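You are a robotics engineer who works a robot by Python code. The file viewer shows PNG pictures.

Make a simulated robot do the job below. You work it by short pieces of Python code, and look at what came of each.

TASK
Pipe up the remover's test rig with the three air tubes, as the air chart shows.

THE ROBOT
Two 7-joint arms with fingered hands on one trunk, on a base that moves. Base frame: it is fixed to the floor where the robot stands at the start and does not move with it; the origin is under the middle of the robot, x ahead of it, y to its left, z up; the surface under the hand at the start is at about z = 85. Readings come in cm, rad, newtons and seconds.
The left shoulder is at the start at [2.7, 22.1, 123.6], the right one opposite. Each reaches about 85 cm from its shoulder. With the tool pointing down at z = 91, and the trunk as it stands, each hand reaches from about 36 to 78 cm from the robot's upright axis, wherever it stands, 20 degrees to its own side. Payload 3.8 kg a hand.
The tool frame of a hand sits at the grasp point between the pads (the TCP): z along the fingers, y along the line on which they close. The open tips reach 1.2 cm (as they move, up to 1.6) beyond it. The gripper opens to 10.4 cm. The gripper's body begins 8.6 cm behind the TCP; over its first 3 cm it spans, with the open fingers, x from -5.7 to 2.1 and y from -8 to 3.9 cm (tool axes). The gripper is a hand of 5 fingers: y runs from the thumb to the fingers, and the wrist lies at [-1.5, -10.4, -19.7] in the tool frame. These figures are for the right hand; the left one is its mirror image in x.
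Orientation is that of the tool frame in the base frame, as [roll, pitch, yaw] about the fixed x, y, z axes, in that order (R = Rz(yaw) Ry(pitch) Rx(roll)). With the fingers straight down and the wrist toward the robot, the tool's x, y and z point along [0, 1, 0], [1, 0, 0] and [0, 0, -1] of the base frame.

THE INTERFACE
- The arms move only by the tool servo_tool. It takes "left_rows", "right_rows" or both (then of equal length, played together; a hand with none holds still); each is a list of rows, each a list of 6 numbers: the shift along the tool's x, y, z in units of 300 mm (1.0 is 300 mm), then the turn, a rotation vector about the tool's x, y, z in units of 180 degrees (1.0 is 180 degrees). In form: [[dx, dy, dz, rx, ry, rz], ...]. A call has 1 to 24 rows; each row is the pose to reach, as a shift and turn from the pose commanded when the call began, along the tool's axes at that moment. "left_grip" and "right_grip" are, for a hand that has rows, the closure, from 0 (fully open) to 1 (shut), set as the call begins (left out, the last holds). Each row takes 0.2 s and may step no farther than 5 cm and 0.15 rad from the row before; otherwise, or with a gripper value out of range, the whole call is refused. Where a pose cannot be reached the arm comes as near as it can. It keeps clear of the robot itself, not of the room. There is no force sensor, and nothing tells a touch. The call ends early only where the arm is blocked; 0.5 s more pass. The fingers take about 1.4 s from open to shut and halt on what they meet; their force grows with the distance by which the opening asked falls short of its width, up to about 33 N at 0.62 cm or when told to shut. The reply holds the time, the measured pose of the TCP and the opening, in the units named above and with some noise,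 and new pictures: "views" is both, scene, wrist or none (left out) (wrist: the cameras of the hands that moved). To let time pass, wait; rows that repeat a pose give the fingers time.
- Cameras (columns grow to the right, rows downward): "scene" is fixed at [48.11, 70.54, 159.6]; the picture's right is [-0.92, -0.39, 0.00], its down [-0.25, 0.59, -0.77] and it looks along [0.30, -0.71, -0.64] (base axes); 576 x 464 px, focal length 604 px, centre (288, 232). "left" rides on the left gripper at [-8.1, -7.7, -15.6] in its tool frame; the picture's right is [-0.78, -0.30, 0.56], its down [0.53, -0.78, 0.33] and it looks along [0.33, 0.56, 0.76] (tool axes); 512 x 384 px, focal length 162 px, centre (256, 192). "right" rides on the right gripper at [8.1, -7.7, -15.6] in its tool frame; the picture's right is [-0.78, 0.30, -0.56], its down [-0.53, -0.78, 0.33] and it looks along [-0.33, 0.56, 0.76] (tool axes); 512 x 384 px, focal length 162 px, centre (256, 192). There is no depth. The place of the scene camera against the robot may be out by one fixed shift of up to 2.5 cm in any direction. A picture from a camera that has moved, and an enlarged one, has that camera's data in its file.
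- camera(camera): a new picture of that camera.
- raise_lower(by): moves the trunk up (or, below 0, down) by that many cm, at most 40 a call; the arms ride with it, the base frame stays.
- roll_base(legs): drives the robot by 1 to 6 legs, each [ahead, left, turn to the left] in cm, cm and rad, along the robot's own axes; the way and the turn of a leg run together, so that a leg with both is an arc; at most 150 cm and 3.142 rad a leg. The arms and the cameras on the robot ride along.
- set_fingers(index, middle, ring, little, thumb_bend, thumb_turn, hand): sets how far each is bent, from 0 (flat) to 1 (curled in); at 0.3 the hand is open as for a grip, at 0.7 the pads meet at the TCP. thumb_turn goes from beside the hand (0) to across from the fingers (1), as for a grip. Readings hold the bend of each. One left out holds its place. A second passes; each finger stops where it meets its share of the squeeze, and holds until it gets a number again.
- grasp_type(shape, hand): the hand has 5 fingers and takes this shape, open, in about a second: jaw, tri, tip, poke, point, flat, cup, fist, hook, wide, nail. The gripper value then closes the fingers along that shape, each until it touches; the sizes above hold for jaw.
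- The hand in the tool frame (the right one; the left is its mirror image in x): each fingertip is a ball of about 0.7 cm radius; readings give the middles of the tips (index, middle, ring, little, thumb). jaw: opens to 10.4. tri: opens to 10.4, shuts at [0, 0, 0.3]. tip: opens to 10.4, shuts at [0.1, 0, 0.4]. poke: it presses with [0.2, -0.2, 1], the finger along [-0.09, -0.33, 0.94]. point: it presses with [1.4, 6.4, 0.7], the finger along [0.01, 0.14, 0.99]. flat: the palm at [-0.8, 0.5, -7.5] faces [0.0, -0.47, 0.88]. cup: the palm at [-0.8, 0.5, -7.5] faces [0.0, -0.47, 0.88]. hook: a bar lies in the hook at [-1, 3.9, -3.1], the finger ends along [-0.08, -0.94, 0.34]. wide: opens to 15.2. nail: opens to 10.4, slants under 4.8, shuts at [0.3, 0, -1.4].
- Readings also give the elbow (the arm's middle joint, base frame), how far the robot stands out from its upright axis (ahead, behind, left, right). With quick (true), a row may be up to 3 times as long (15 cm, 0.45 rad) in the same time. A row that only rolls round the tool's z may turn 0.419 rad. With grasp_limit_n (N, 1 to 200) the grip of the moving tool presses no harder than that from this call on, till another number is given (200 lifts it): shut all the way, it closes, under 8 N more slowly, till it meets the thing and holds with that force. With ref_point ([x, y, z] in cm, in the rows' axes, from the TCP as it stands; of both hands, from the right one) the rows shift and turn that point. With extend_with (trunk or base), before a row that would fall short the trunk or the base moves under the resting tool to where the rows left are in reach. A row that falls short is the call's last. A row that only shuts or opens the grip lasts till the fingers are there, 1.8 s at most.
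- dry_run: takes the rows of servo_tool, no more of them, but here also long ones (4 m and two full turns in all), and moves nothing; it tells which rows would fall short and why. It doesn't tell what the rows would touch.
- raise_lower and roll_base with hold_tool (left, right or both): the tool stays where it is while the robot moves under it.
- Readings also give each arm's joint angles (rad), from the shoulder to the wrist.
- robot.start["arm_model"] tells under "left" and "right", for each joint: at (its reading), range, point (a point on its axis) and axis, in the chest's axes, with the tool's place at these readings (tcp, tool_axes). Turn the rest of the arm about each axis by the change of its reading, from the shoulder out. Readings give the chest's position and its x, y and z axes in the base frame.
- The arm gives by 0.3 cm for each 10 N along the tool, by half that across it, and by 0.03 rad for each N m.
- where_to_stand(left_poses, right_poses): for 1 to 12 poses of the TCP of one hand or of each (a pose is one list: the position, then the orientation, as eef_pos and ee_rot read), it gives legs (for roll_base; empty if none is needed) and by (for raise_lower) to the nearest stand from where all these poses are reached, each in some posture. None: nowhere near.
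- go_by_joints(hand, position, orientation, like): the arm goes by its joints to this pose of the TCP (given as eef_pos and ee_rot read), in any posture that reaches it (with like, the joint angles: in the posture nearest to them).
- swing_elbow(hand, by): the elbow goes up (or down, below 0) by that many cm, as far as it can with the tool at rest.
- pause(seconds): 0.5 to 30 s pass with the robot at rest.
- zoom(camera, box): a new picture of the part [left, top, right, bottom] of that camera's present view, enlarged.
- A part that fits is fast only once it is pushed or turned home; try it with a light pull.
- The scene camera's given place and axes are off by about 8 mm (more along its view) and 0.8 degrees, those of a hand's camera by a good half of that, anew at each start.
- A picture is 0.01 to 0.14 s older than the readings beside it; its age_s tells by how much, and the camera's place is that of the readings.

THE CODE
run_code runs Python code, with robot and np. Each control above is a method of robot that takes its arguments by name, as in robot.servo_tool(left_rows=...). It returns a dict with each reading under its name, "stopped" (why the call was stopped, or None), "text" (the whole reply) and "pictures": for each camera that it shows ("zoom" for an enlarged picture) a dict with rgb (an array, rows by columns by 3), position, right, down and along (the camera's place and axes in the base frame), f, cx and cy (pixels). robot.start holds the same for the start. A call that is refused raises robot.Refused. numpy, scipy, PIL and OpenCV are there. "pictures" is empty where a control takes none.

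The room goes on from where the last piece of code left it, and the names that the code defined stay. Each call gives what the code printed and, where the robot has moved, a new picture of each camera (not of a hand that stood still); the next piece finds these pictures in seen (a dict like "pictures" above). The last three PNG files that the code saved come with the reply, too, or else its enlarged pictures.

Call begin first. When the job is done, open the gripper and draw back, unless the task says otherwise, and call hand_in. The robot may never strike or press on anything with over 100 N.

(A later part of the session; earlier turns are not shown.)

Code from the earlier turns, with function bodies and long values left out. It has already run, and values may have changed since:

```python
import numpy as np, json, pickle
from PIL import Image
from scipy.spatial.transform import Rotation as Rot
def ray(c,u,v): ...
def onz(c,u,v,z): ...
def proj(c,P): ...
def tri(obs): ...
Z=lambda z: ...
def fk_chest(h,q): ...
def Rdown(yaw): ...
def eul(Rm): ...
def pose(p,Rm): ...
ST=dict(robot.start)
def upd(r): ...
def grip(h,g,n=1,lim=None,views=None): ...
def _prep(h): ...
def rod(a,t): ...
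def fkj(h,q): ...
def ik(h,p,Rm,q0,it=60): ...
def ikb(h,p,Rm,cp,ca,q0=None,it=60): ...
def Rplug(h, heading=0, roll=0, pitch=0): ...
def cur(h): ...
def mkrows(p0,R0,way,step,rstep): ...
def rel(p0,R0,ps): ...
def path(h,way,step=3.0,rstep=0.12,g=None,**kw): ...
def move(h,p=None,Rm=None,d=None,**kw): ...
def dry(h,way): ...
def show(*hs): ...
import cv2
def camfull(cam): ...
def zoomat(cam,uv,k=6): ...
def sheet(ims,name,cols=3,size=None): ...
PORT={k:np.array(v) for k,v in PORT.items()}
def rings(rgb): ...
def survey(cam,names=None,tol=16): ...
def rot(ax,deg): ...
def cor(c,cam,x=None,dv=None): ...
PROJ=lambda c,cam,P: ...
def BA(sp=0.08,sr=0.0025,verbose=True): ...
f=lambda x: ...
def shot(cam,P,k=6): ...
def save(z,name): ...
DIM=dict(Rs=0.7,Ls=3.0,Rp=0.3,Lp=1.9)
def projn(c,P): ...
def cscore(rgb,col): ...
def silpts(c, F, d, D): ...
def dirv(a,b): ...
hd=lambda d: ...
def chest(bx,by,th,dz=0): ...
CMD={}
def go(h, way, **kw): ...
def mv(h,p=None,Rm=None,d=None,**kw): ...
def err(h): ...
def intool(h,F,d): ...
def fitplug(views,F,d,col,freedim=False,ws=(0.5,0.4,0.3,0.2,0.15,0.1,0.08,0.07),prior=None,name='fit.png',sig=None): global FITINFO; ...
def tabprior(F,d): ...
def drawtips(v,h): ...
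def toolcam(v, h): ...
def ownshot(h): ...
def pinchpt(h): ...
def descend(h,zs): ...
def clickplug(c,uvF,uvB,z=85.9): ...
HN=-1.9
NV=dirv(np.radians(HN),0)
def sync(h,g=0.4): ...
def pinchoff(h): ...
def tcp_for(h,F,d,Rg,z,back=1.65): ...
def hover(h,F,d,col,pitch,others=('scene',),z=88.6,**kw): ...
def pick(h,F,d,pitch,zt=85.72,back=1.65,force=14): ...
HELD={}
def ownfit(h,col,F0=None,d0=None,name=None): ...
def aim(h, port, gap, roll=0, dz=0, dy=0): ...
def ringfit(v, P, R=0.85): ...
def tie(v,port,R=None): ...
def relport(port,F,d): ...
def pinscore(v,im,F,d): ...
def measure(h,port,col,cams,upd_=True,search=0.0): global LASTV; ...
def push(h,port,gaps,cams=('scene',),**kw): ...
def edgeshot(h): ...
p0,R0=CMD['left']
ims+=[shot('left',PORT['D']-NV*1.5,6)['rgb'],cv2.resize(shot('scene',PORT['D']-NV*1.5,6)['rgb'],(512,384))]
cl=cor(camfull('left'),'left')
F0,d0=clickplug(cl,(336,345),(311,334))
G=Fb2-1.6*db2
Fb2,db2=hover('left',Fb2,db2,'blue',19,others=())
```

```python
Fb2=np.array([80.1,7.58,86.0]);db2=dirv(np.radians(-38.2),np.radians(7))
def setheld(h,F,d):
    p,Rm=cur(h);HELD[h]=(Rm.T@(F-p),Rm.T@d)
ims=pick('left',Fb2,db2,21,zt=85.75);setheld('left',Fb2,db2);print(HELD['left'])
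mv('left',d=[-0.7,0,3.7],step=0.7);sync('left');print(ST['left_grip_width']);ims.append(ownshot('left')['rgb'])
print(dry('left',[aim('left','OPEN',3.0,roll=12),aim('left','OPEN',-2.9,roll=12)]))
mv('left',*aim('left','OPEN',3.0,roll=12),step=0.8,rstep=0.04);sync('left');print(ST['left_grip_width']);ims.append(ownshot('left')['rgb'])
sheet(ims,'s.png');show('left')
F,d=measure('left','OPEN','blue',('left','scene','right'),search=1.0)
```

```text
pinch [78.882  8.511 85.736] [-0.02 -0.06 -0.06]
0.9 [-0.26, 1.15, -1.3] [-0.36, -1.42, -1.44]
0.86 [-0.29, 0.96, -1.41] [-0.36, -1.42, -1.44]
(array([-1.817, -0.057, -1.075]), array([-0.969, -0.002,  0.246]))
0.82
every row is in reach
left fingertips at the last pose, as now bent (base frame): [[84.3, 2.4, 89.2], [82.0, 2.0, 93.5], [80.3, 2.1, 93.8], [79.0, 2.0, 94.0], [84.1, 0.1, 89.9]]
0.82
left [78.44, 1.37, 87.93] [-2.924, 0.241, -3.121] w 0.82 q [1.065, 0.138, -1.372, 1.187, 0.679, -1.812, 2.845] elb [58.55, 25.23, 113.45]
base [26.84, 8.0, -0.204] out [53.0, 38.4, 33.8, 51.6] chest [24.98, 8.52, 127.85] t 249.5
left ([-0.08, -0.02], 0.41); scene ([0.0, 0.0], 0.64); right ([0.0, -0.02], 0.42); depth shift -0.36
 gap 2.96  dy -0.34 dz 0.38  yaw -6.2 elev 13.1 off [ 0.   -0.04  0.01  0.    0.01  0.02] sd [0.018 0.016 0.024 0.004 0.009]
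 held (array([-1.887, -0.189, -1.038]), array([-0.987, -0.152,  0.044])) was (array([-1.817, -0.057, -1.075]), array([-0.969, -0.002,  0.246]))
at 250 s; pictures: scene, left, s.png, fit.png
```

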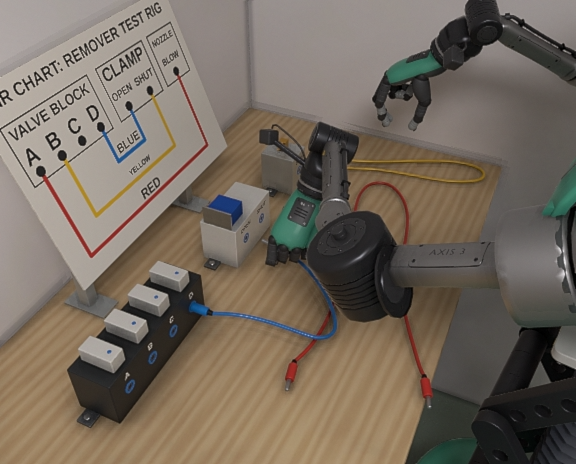

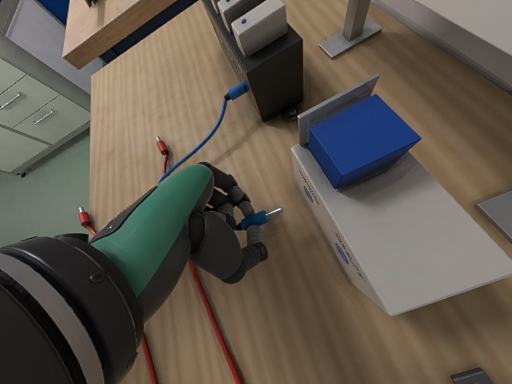

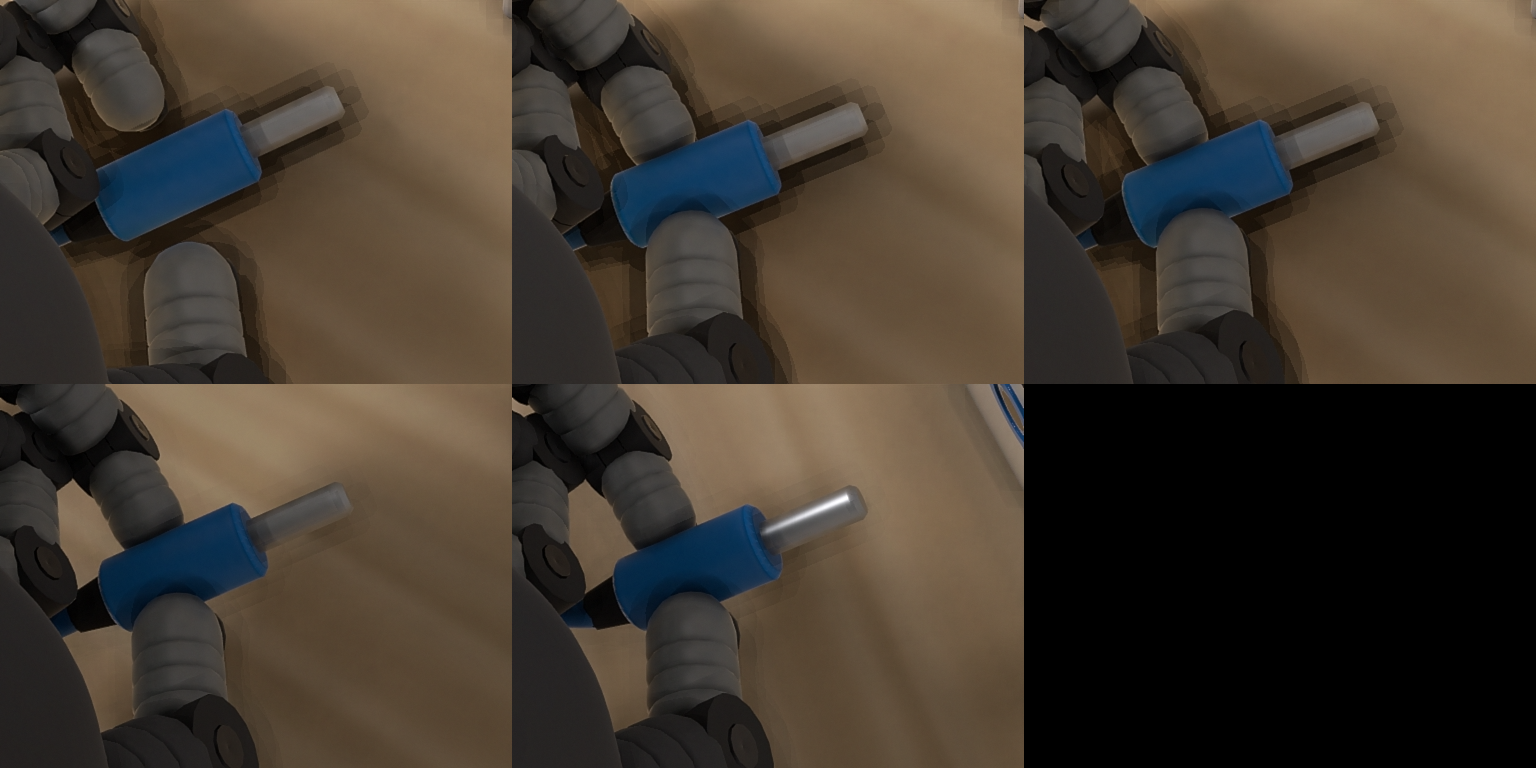

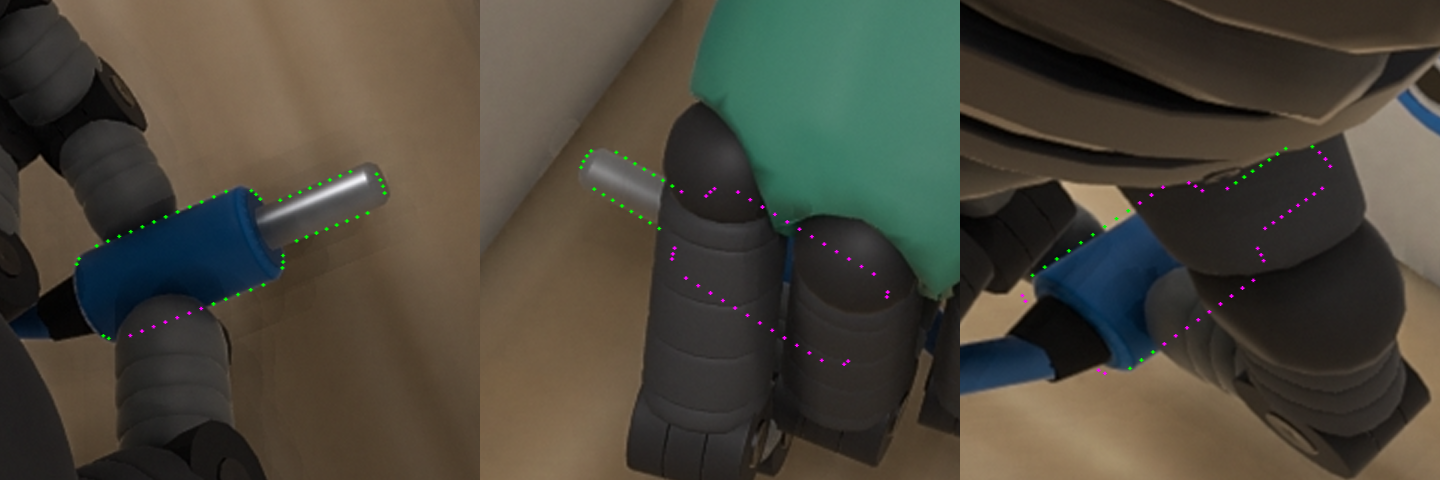

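```python
for ro in (12,20,28):
    print(ro,dry('left',[aim('left','OPEN',2.0,roll=ro),aim('left','OPEN',-1.0,roll=ro)]).split('\n')[0])
    cp=np.array(ST['chest position']);ca=np.array(ST['chest axes']).T
    for g in (2,-1): print(ikb('left',*aim('left','OPEN',g,roll=ro),cp,ca,q0=ST['left_joint angles'])[:3])
```

```text
12 every row is in reach
(array([ 1.183,  0.012, -1.397,  0.838,  0.962, -1.806,  2.722]), np.float64(1.4871931086334765e-14), np.float64(0.20086822276218275))
(array([ 1.211, -0.129, -1.331,  0.525,  0.88 , -1.735,  2.561]), np.float64(6.170752939067668e-14), np.float64(0.2720664507442727))
20 every row is in reach
(array([ 1.116,  0.122, -1.277,  0.999,  0.935, -1.766,  2.722]), np.float64(1.958086456568283e-14), np.float64(0.24116722632897658))
(array([ 1.171,  0.031, -1.282,  0.769,  0.938, -1.703,  2.609]), np.float64(2.4423737790834343e-14), np.float64(0.3038237717907053))
28 every row is in reach
(array([ 1.022,  0.199, -1.133,  1.121,  0.893, -1.725,  2.689]), np.float64(1.7127949215027064e-14), np.float64(0.281797926974654))
(array([ 1.104,  0.136, -1.179,  0.922,  0.941, -1.658,  2.604]), np.float64(2.7488040382007658e-14), np.float64(0.3494319731069111))
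at 250 s; pictures: scene
```

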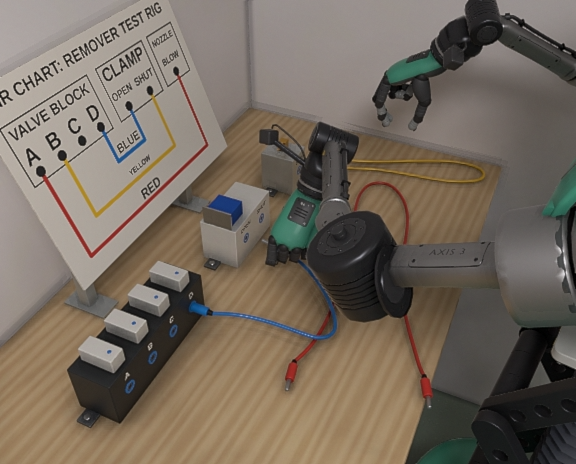

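```python
mv('left',*aim('left','OPEN',2.2,roll=15),step=0.6,rstep=0.03);print(err('left'),ST['left_grip_width'])
F,d=measure('left','OPEN','blue',('left','scene','right'));Image.open('fit.png').save('fit0.png')
mv('left',*aim('left','OPEN',0.8,roll=15),step=0.6,rstep=0.03);print(err('left'),ST['left_grip_width'])
F,d=measure('left','OPEN','blue',('left','scene','right'))
sheet([v['rgb'] for v in LASTV],'s.png');show('left')
```

```text
(array([-0.01, -0.06,  0.08]), array([-0.005, -0.006,  0.003])) 0.82
left ([0.52, -0.54], 0.18); scene ([0.0, 0.0], 0.62); right ([0.02, 0.02], 0.05); 
 gap 2.08  dy -0.06 dz -0.47  yaw 1.2 elev -8.8 off [ 0.14 -0.15  0.01  0.01  0.05  0.13] sd [0.035 0.049 0.052 0.004 0.01 ]
 held (array([-2.013, -0.26 , -0.824]), array([-0.978, -0.09 ,  0.186])) was (array([-1.887, -0.189, -1.038]), array([-0.987, -0.152,  0.044]))
(array([-0.13, -0.08,  0.11]), array([-0.   ,  0.001,  0.004])) 0.79
left ([-0.3, -0.42], 0.01); scene ([0.0, 0.0], 0.58); right ([-0.01, 0.03], 0.01); 
 gap 0.88  dy 0.03 dz -0.14  yaw -1.0 elev 1.5 off [ 0.11 -0.1  -0.    0.   -0.07  0.23] sd [0.086 0.051 0.048 0.004 0.01 ]
 held (array([-1.916, -0.138, -0.671]), array([-0.98 , -0.114,  0.165])) was (array([-2.013, -0.26 , -0.824]), array([-0.978, -0.09 ,  0.186]))
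left [80.13, 1.3, 88.47] [-2.869, 0.156, -3.033] w 0.79 q [1.1, 0.106, -1.312, 1.049, 0.77, -1.778, 2.8] elb [59.21, 24.25, 114.01]
base [26.84, 8.0, -0.204] out [55.6, 38.4, 33.8, 51.7] chest [24.84, 8.33, 127.69] t 253.4
at 253 s; pictures: scene, left, fit0.png, fit.png, s.png
```

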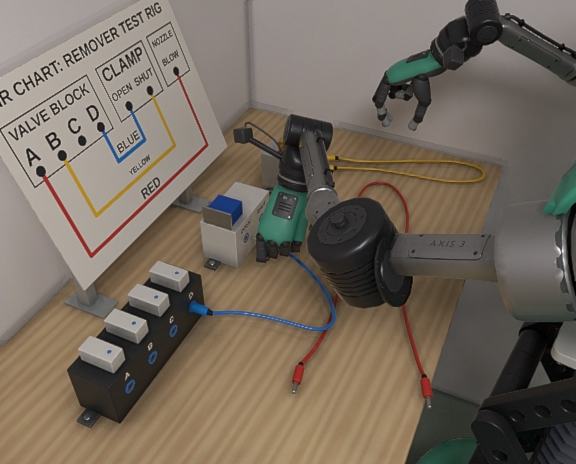

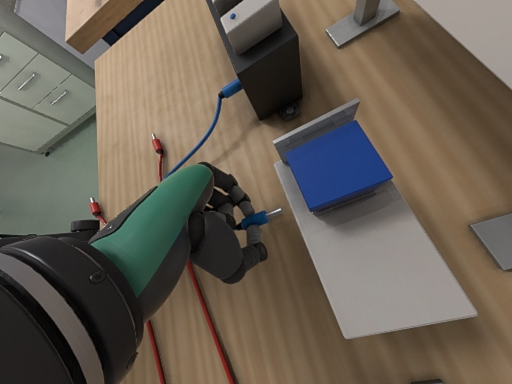

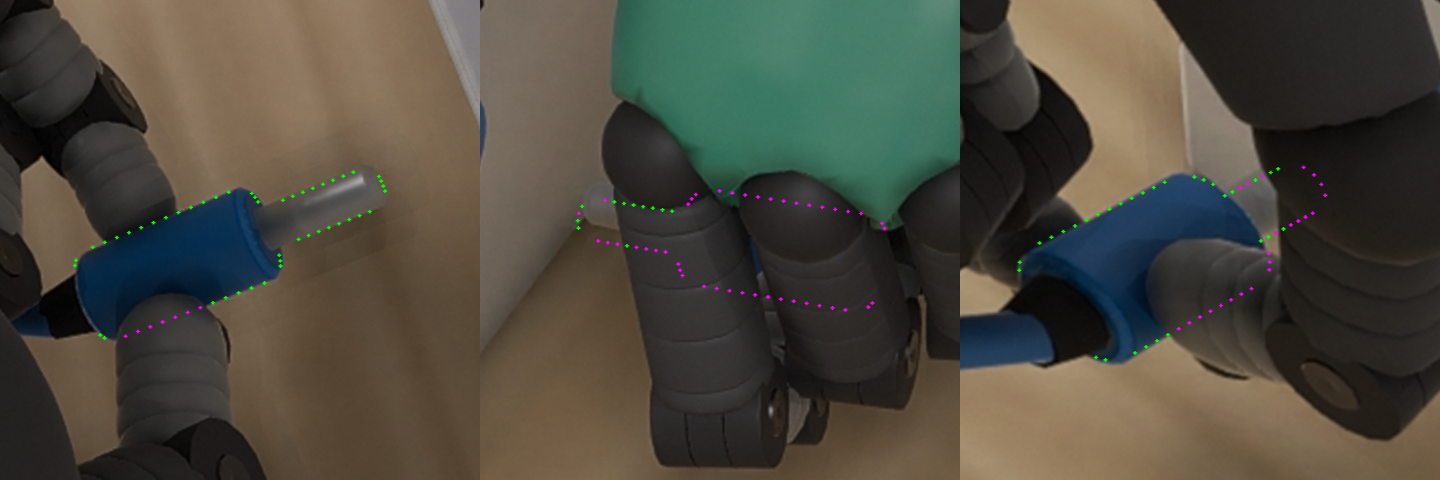

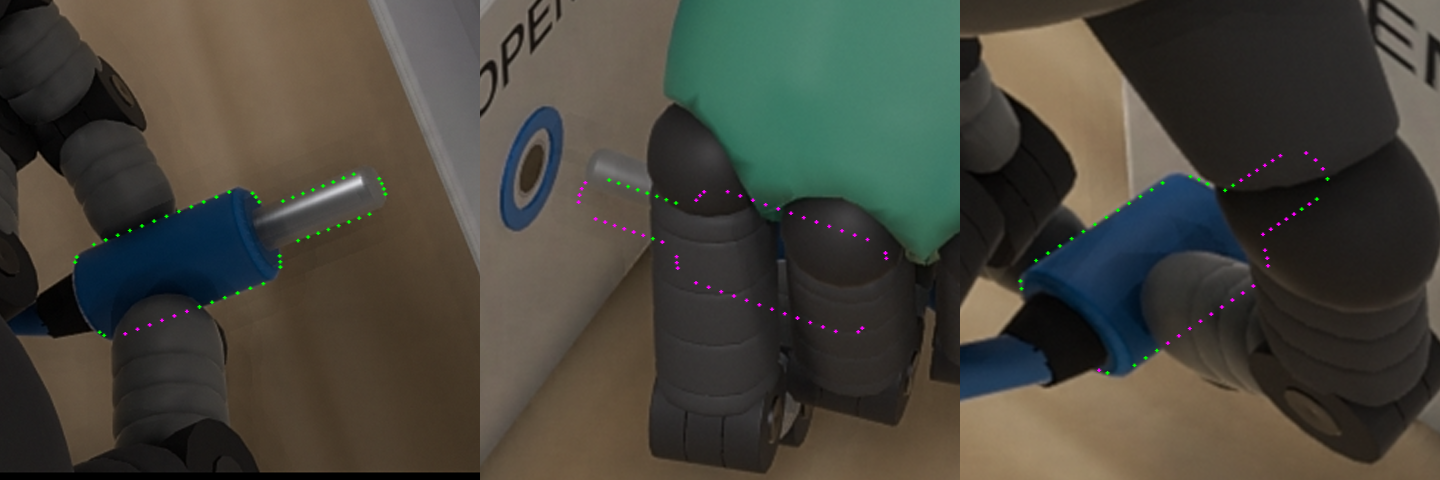

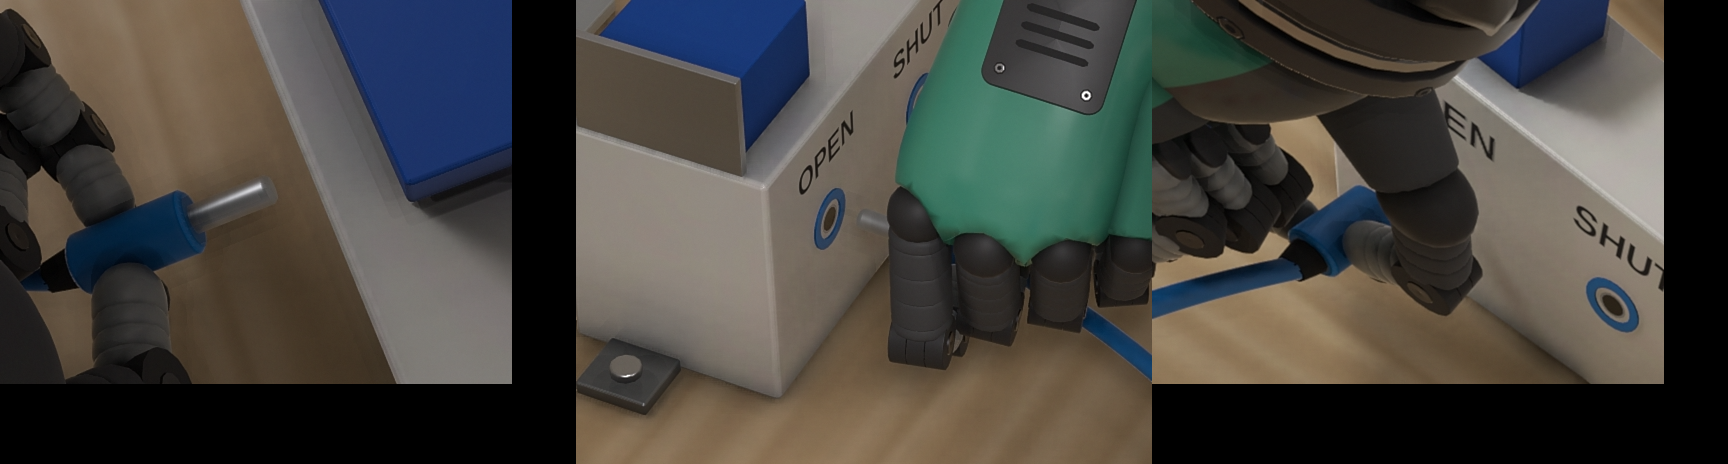

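```python
def crop(v,P,hw=45,k=6):
    c=np.round(projn(v,P)).astype(int);x0,y0=c[0]-hw,c[1]-hw
    A=np.array([[k,0,-k*x0+(k-1)/2],[0,k,-k*y0+(k-1)/2]],float);im=cv2.warpAffine(v['rgb'],A,(2*hw*k,2*hw*k),flags=cv2.INTER_CUBIC)
    o=dict(v,rgb=im,f=v['f']*k,cx=(v['cx']-x0)*k,cy=(v['cy']-y0)*k);return o
def axisline(v,port,gaps=(0,0.5,1,1.5,2,3,4)):
    im=v['rgb'].copy()
    for g in gaps: cv2.circle(im,tuple(np.round((projn(v,PORT[port]-NV*g)-.5)*8).astype(int).tolist()),20,(255,0,0),-1,cv2.LINE_AA,3)
    return im
vs=crop(LASTV[1],PORT['OPEN']-NV*1.0)
vr=tie(LASTV[2],'SHUT');print(vr['tie'])
sheet([axisline(vs,'OPEN'),axisline(crop(vr,PORT['OPEN']-NV*3.5,90,3),'OPEN',(0,1,2,2.7,3,4,5,5.5)),axisline(crop(LASTV[0],PORT['OPEN']-NV*2.5,135,2),'OPEN',(0,1,2,2.7,3,4,5,5.5))],'s.png')
```

```text
([0.01, -0.0], 0.56)
at 253 s; pictures: s.png
```

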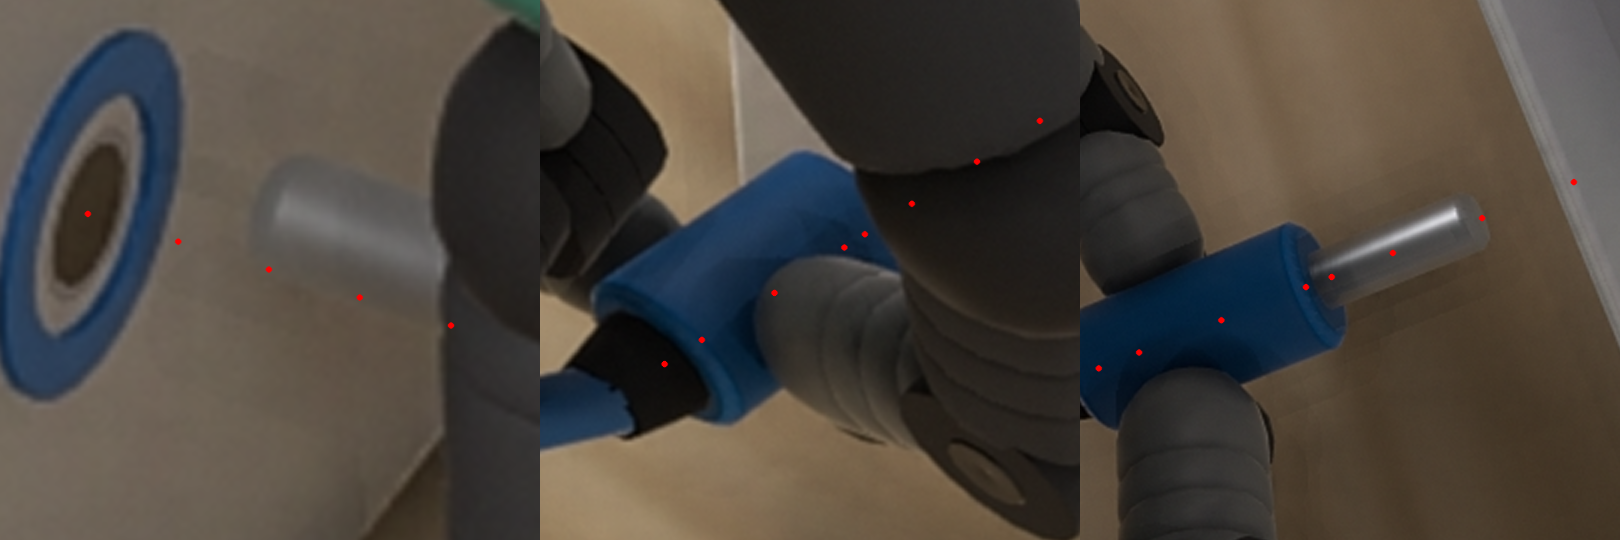

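```python
_silpts=silpts
def silpts(c,F,d,D):
    P,N,lab=_silpts(c,F,d,D)
    if c.get('only')=='sleeve': m=lab<2
    elif c.get('only')=='pin': m=lab>=2
    else: return P,N,lab
    return P[m],N[m],lab[m]
def ownworld(h,v):
    # own-camera view placed by the tracked commanded pose instead of the noisy reading
    t=toolcam(v,h);p,Rm=CMD[h];return dict(t,position=p+Rm@t['position'],right=Rm@t['right'],down=Rm@t['down'],along=Rm@t['along'])
def tipprior(v,uv,sd=0.025):
    def pr(F,d):
        T=F+d*(DIM['Lp']-0.1);sc=v['f']/((T-v['position'])@v['along']);return (projn(v,T)-uv)/sc/sd
    return pr
def commit(h,port,F,d):
    p,Rm=CMD[h];HELD[h]=(Rm.T@(F-p),Rm.T@d);print(relport(port,F,d),'off',FITINFO['off'],'sd',FITINFO['sd'],'held',HELD[h])
vo=ownworld('left',ownshot('left'));p,Rm=CMD['left']
F,d=fitplug([vo,dict(vr,only='sleeve')],p+Rm@np.array([-1.887,-0.189,-1.038]),Rm@np.array([-0.98,-0.12,0.13]),'blue',sig=[0.07,0.04],prior=tipprior(vs,[283,211]),ws=(0.3,0.2,0.15,0.1,0.08,0.07))
commit('left','OPEN',F,d)
```

```text
gap 0.93  dy -0.09 dz 0.31  yaw -2.1 elev 4.2 off [-0.09  0.06  0.01  0.02] sd [0.024 0.025 0.031 0.005 0.013] held (array([-1.918, -0.315, -1.005]), array([-0.982, -0.145,  0.124]))
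at 253 s; pictures: fit.png
```

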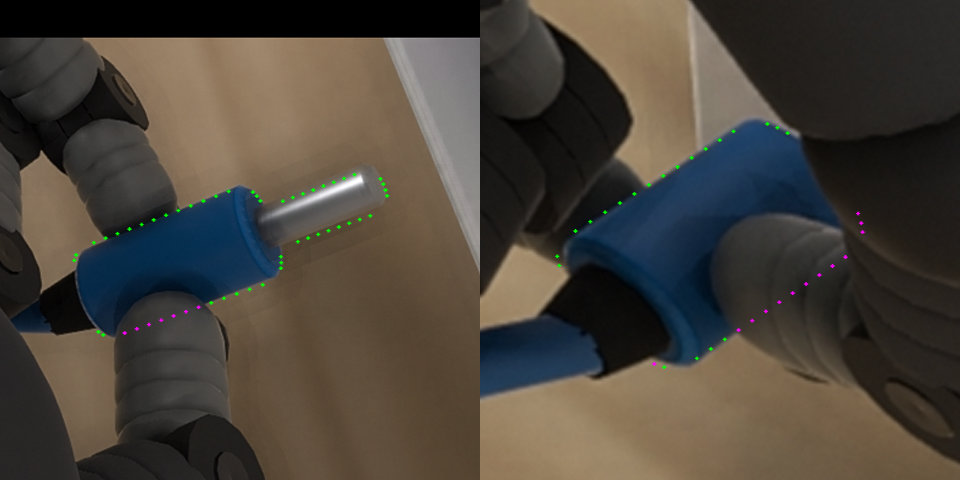

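```python
def axviews(h,port,obs=None,obsport=None):
    global VS,VO,VR
    v=tie(shot('scene',PORT[port]-NV*1.0,6),port);v=v if v['tie'][1]>0.25 else shot('scene',PORT[port]-NV*1.0,6)
    VS=crop(v,PORT[port]-NV*0.8);VO=ownworld(h,ownshot(h));ims=[axisline(VS,port),axisline(VO,port,(0,1,2,3,4,5))]
    if obs:
        v=shot(obs,(PORT[port]+PORT[obsport or port])/2-NV*1.5,6);t=tie(v,obsport or port);print(obs,t['tie']);VR=t if t['tie'][1]>0.25 else v
        ims.append(axisline(crop(VR,PORT[port]-NV*2.2,90,3),port,(0,1,2,3,4,5)))
    sheet(ims,'s.png')
mv('left',*aim('left','OPEN',0.4,roll=15),step=0.3,rstep=0.03);print(err('left'),ST['left_grip_width'])
axviews('left','OPEN','right','SHUT')
```

```text
(array([-0.15, -0.04,  0.11]), array([ 0.001, -0.001, -0.002])) 0.79
right ([0.02, 0.01], 0.6)
at 254 s; pictures: scene, left, s.png
```

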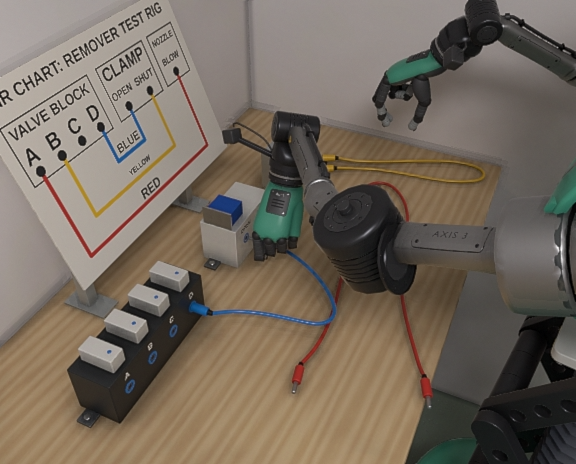

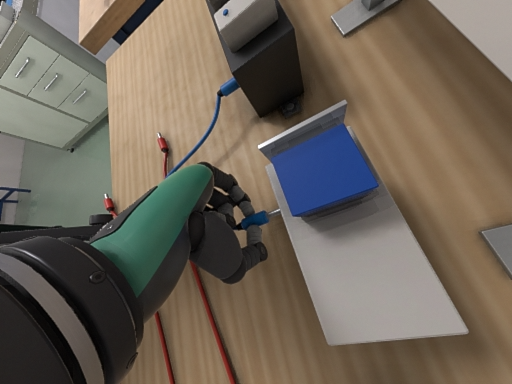

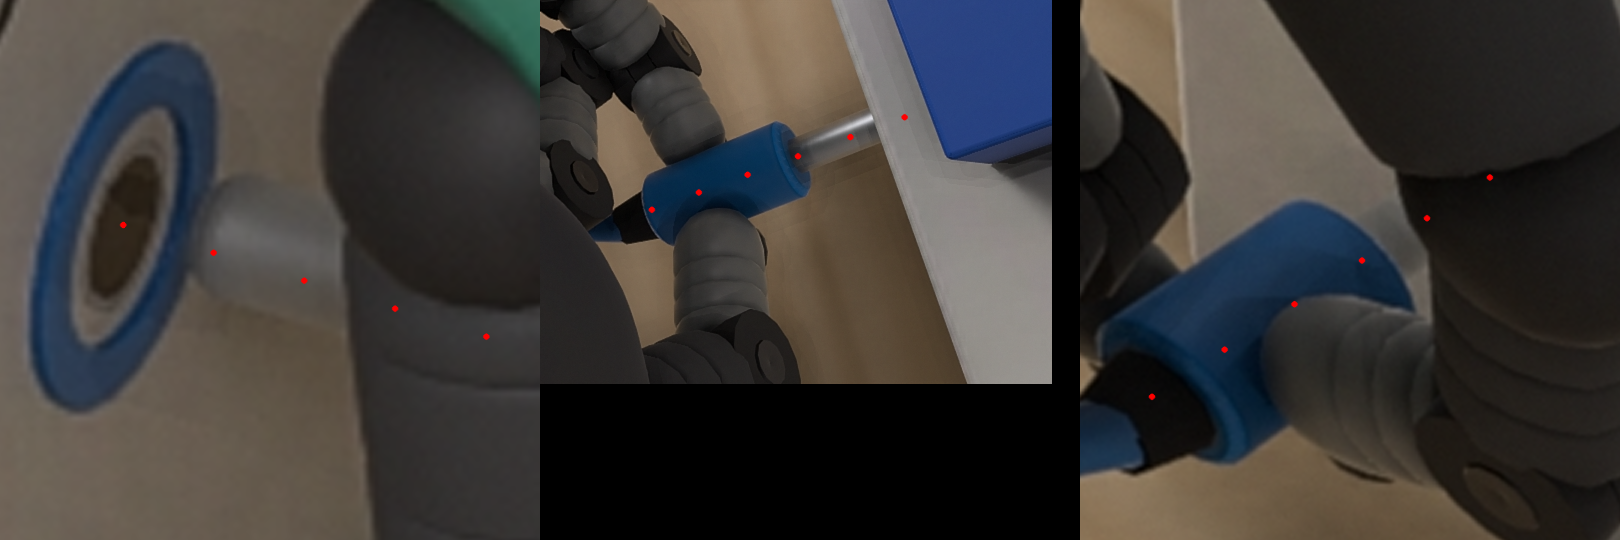

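```python
def nudge(h,dvec):
    # the plug really lies dvec (world) away from where HELD says
    HELD[h]=(HELD[h][0]+CMD[h][1].T@np.array(dvec,float),HELD[h][1])
nudge('left',[0,-0.02,0.08])
push('left','OPEN',[0.15,-0.35,-0.9],cams=('right',),roll=15)
```

```text
gap cmd 0.15 err (array([-0.13,  0.12,  0.14]), array([ 0.001, -0.001, -0.002])) w 0.79 [-0.41, 0.95, -1.29] [-0.29, -1.4, -1.51]
gap cmd -0.35 err (array([-0.13,  0.01,  0.04]), array([ 0.001, -0.001, -0.002])) w 0.78 [-0.41, 0.95, -1.29] [-0.29, -1.4, -1.51]
gap cmd -0.9 err (array([-0.31,  0.02, -0.13]), array([ 0.001, -0.001, -0.002])) w 0.74 [-0.38, 1.01, -1.33] [-0.32, -1.26, -1.57]
at 258 s; pictures: scene, left, s.png
```

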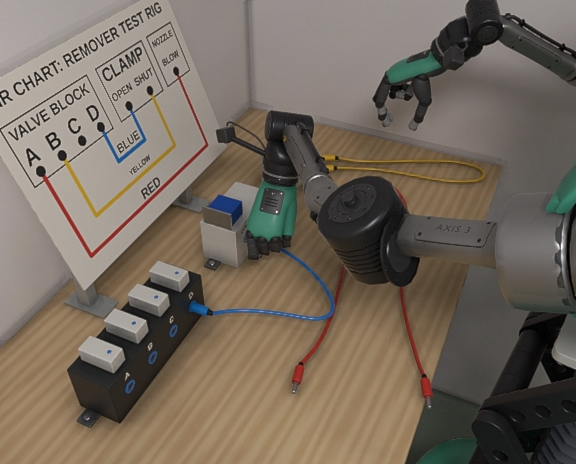

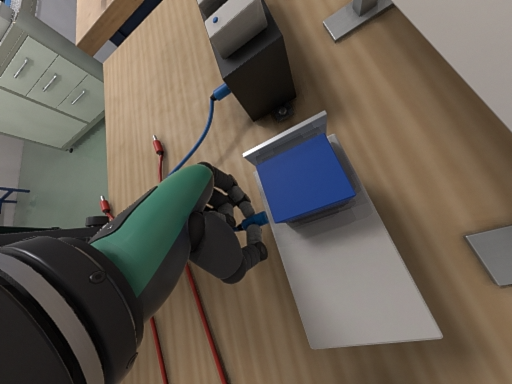

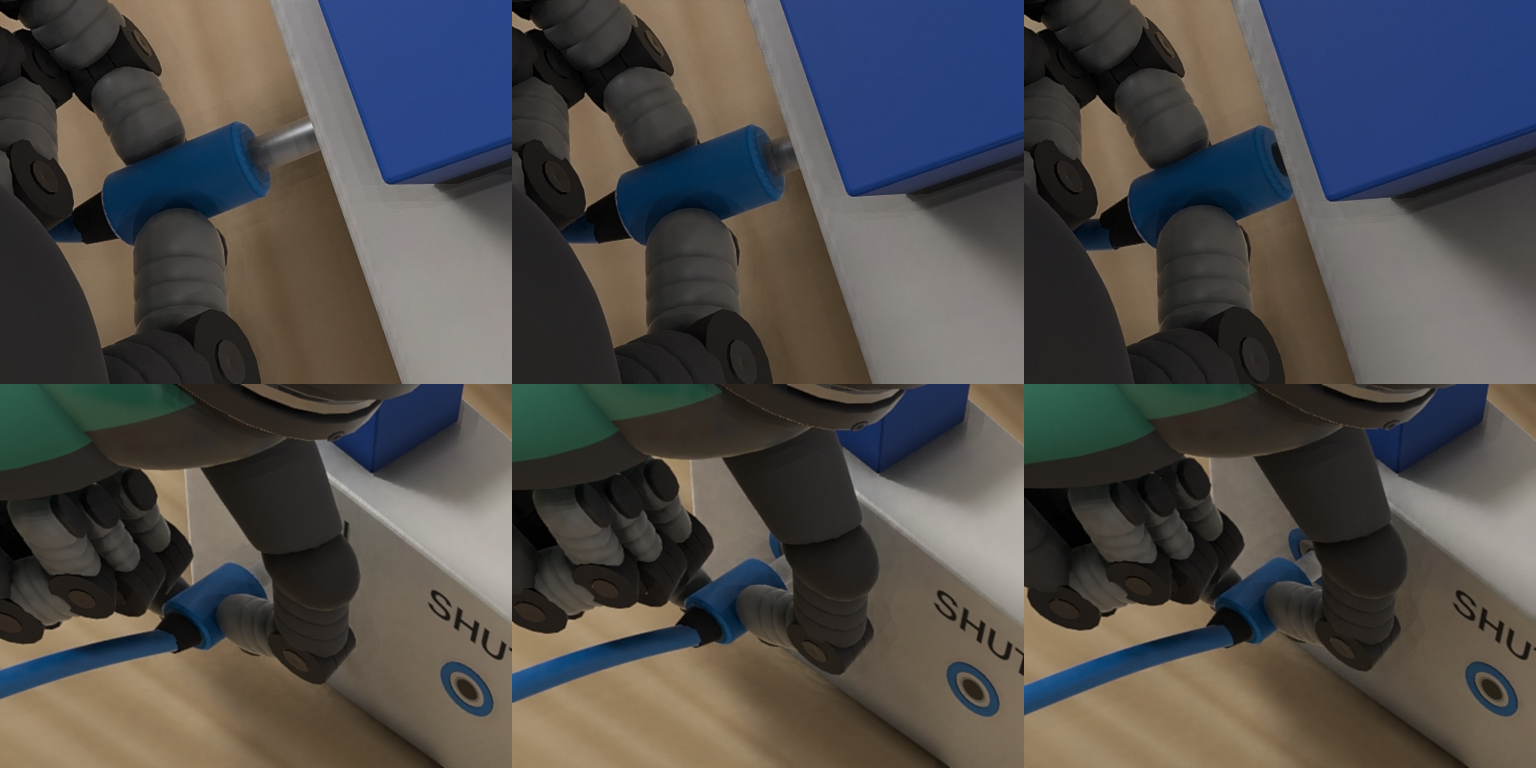

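```python
def pivot(h,Rn,pt=None,d=(0,0,0),**kw):
    p,Rm=CMD[h];pt=np.array([-0.35 if h=='left' else 0.35,-0.13,-1.35]) if pt is None else np.array(pt);W=p+Rm@pt
    rv=Rot.from_matrix(Rm.T@Rn).as_rotvec();n=max(1,int(np.ceil(np.linalg.norm(rv)/0.025)))
    way=[]
    for i in range(1,n+1):
        Ri=Rm@Rot.from_rotvec(rv*i/n).as_matrix();way.append((W+np.array(d)*i/n-Ri@pt,Ri))
    go(h,way,**kw)
    Fw,dw=p+Rm@HELD[h][0]+np.array(d)*0,Rm@HELD[h][1];p2,R2=CMD[h];HELD[h]=(R2.T@(Fw+np.array(d)-p2),R2.T@dw)
pivot('left',Rplug('left',HN,15,17),d=(0,0,0.05));print(err('left'),ST['left_grip_width'],HELD['left'])
axviews('left','OPEN','right','SHUT')
```

```text
(array([-0.22, -0.01,  0.11]), array([ 0.001, -0.001,  0.001])) 0.73 (array([-1.867, -0.123, -0.808]), array([-0.956, -0.   ,  0.292]))
right ([0.07, 0.08], 0.63)
at 261 s; pictures: scene, left, s.png
```

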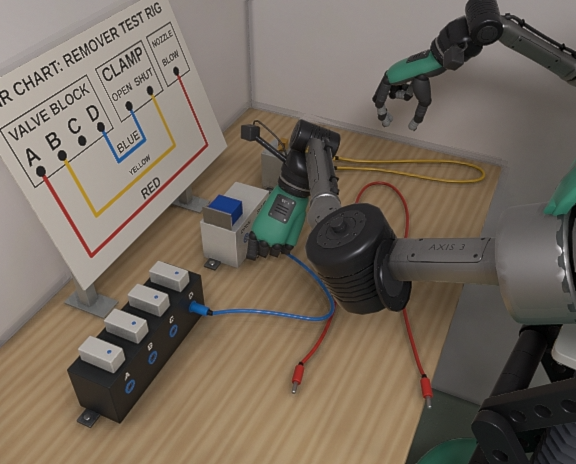

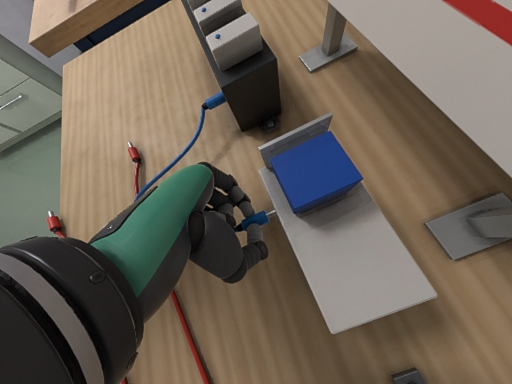

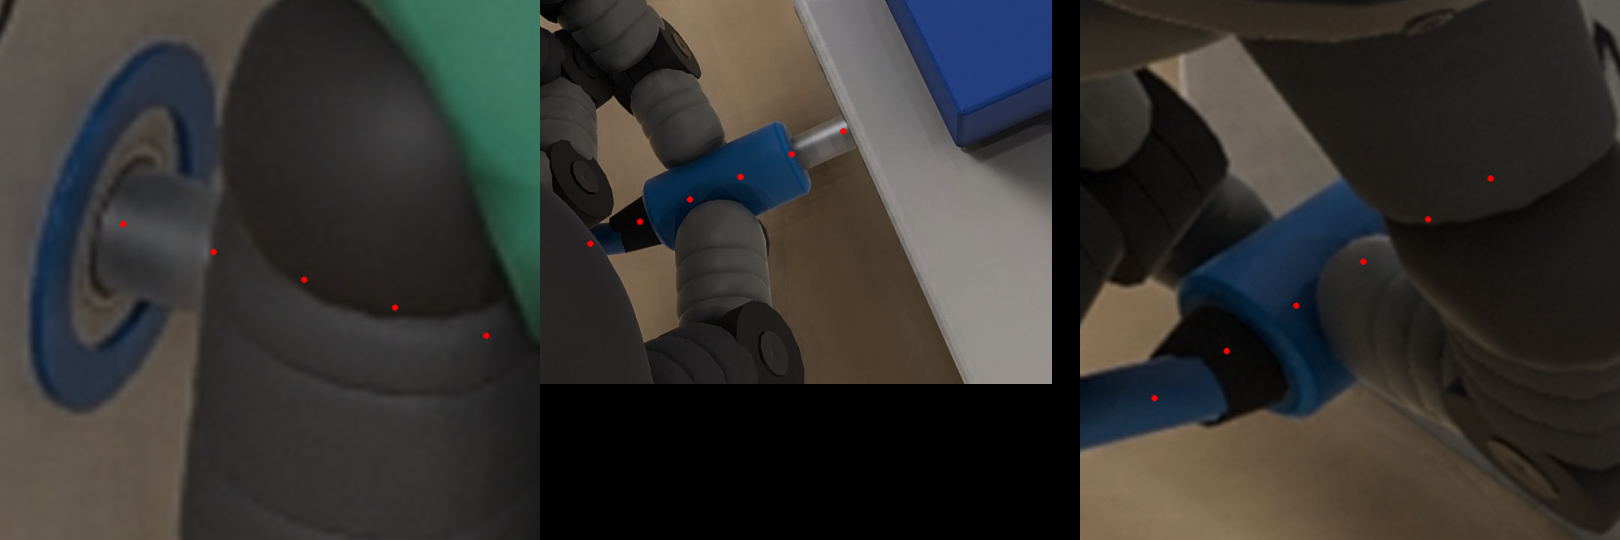

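```python
grip('left',1.0,n=2,lim=22)
push('left','OPEN',[-1.5,-2.1,-2.5,-2.8],cams=('right',),roll=15)
```

```text
gap cmd -1.5 err (array([-0.32, -0.03,  0.09]), array([ 0.001, -0.001, -0.001])) w 0.59 [-0.38, 1.01, -1.33] [-0.36, -1.24, -1.48]
gap cmd -2.1 err (array([-0.62,  0.03,  0.1 ]), array([ 0.001, -0.001, -0.001])) w 0.64 [-0.38, 1.01, -1.33] [-0.18, -1.23, -1.54]
gap cmd -2.5 err (array([-0.74,  0.02,  0.04]), array([ 0.002,  0.   , -0.   ])) w 0.64 [-0.38, 1.01, -1.33] [-0.15, -1.16, -1.57]
gap cmd -2.8 err (array([-0.66, -0.13, -0.  ]), array([ 0.002, -0.002,  0.002])) w 0.65 [-0.38, 1.01, -1.33] [-0.2, -1.29, -1.6]
at 266 s; pictures: scene, left
```

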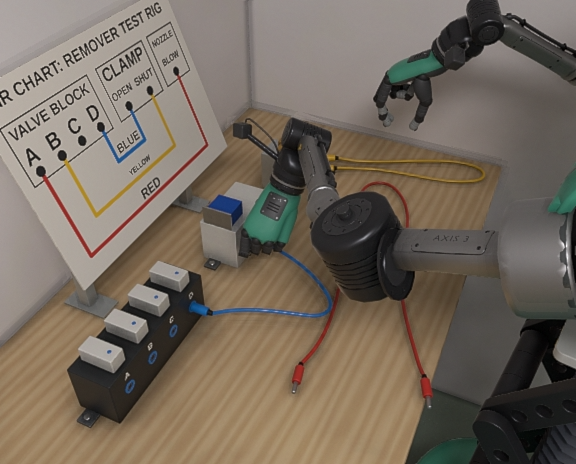

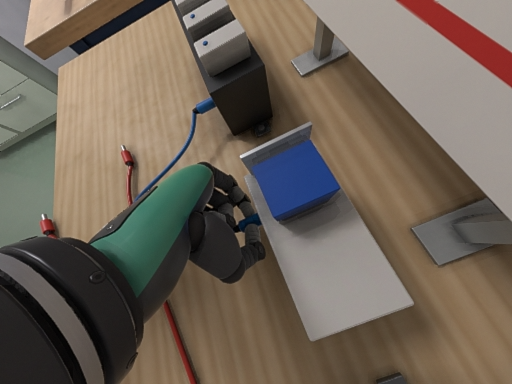

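```python
mv('left',*aim('left','OPEN',-3.0,roll=15),step=0.25);print(err('left'))
mv('left',*aim('left','OPEN',-2.15,roll=15),step=0.25);print(err('left'))
axviews('left','OPEN','right','SHUT')
```

```text
(array([-0.83, -0.12, -0.  ]), array([-0.   , -0.002, -0.   ]))
(array([-0.12,  0.  ,  0.06]), array([ 0.001, -0.005, -0.001]))
right ([0.0, 0.08], 0.51)
at 268 s; pictures: scene, s.png
```

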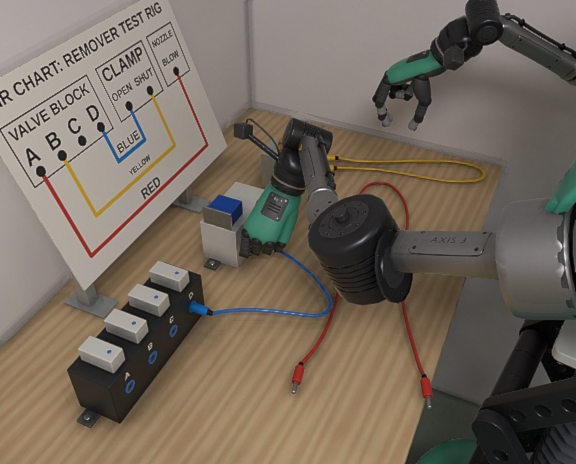

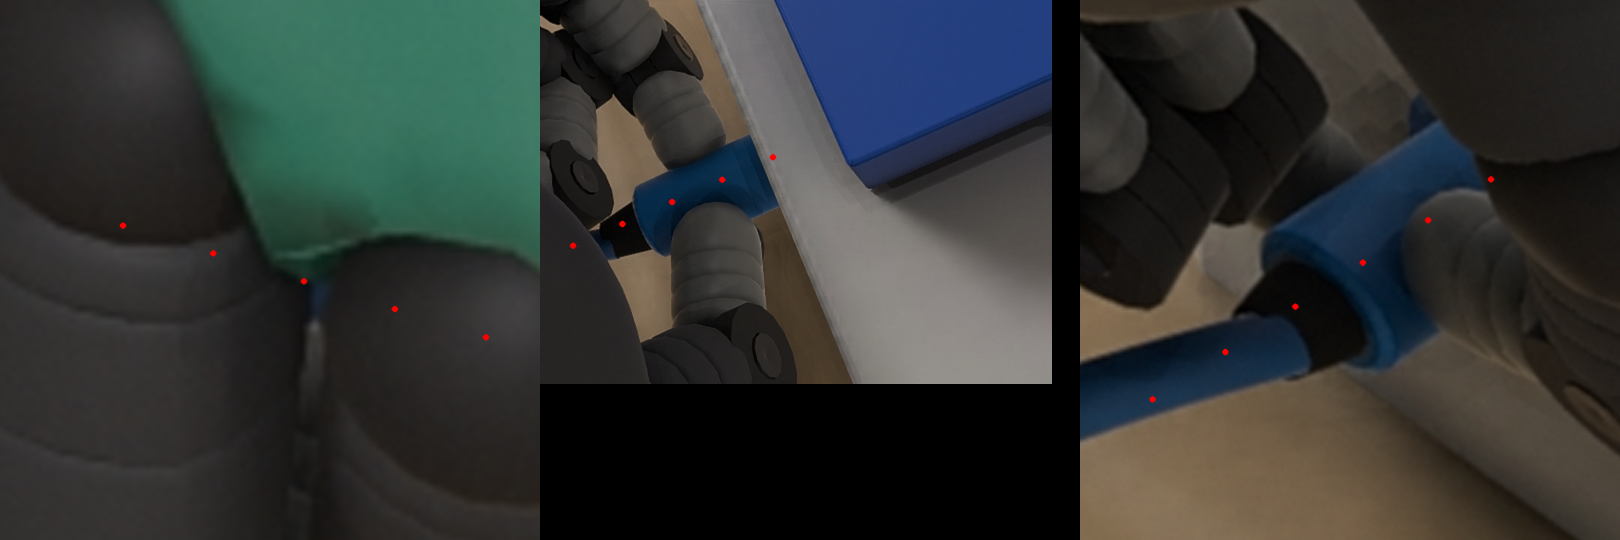

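```python
def release(h,port,roll,g0=-2.15,back=(-6,2,9)):
    ims=[ownshot(h)['rgb']]
    grip(h,1.0,n=3,lim=3)
    mv(h,*aim(h,port,g0+0.4,roll=roll),step=0.2);print('tug',err(h),ST[h+'_grip_width']);ims.append(ownshot(h)['rgb'])
    grip(h,0.74,n=3);ims.append(ownshot(h)['rgb']);print(ST[h+'_grip_width'])
    p0,R0=CMD[h];up=-R0[:,2];go(h,[(p0+up*3,R0),(p0+np.array(back),R0)],step=1.2)
    ims+=[shot(h,PORT[port]-NV*1.5,6)['rgb'],cv2.resize(shot('scene',PORT[port]-NV*1.5,6)['rgb'],(512,384))]
    sheet(ims,'s.png')
release('left','OPEN',15,back=(-6,6,9))
```

```text
tug (array([ 0.06, -0.04,  0.05]), array([-0.   , -0.004, -0.   ])) 0.7
2.69
at 274 s; pictures: scene, left, s.png
```

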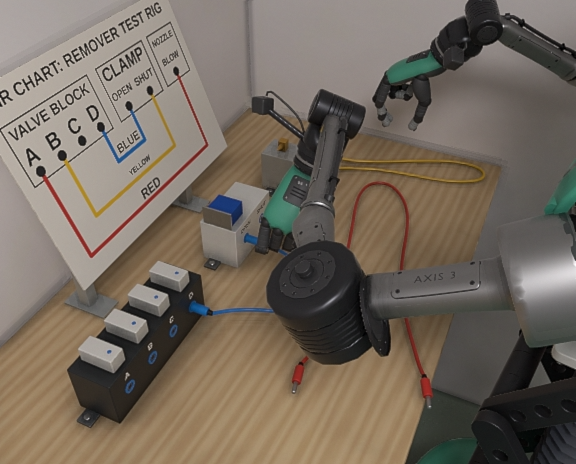

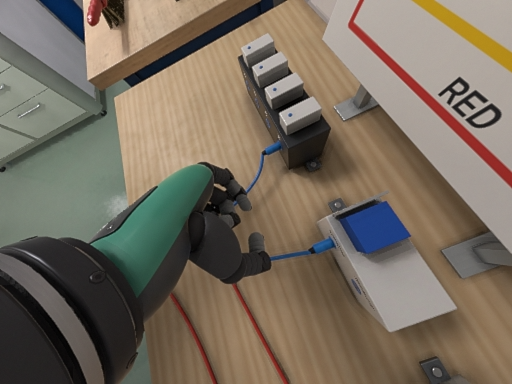

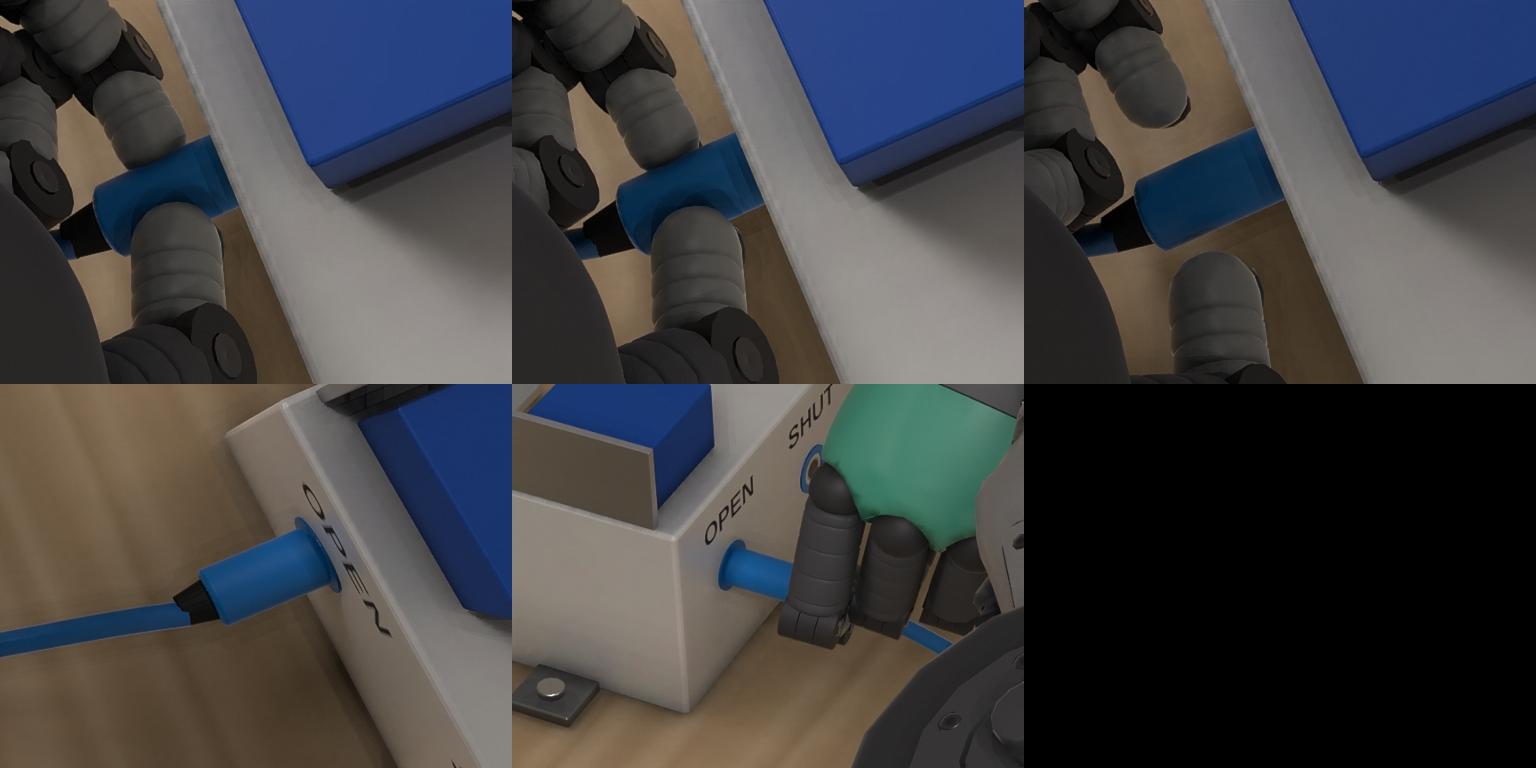

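```python
go('left',[([72,18,104],Rplug('left',-45,5,10)),([70,36,106],Rdown(95))])
r=upd(robot.roll_base(legs=[[0,0,0.204],[-5,14,0]]));CMD['left']=CMD['right']=None
upd(robot.grasp_type(shape='nail',hand='right'));grip('right',0.76);show()
print(ST['right_fingertips'])
```

```text
left [58.55, 58.03, 106.09] [3.141, 0.003, 1.859] w 2.68 q [1.203, 1.838, -1.283, 2.436, 0.993, -1.066, 1.096] elb [19.98, 73.35, 130.33]
right [66.0, -0.85, 104.08] [-3.138, 0.004, 1.734] w 2.29 q [0.328, 0.855, -0.251, 2.232, 0.73, -1.499, 0.492] elb [32.29, -21.69, 109.79]
base [21.82, 22.17, 0.0] out [50.0, 35.5, 57.9, 51.6] chest [19.99, 21.97, 127.76] t 282.9
[[0.35, 1.63, -1.42], [-0.92, -0.43, -4.86], [-2.53, -0.7, -5.62], [-3.76, -0.81, -6.2], [0.2, -1.95, -1.67]]
at 283 s; pictures: scene, right, left
```

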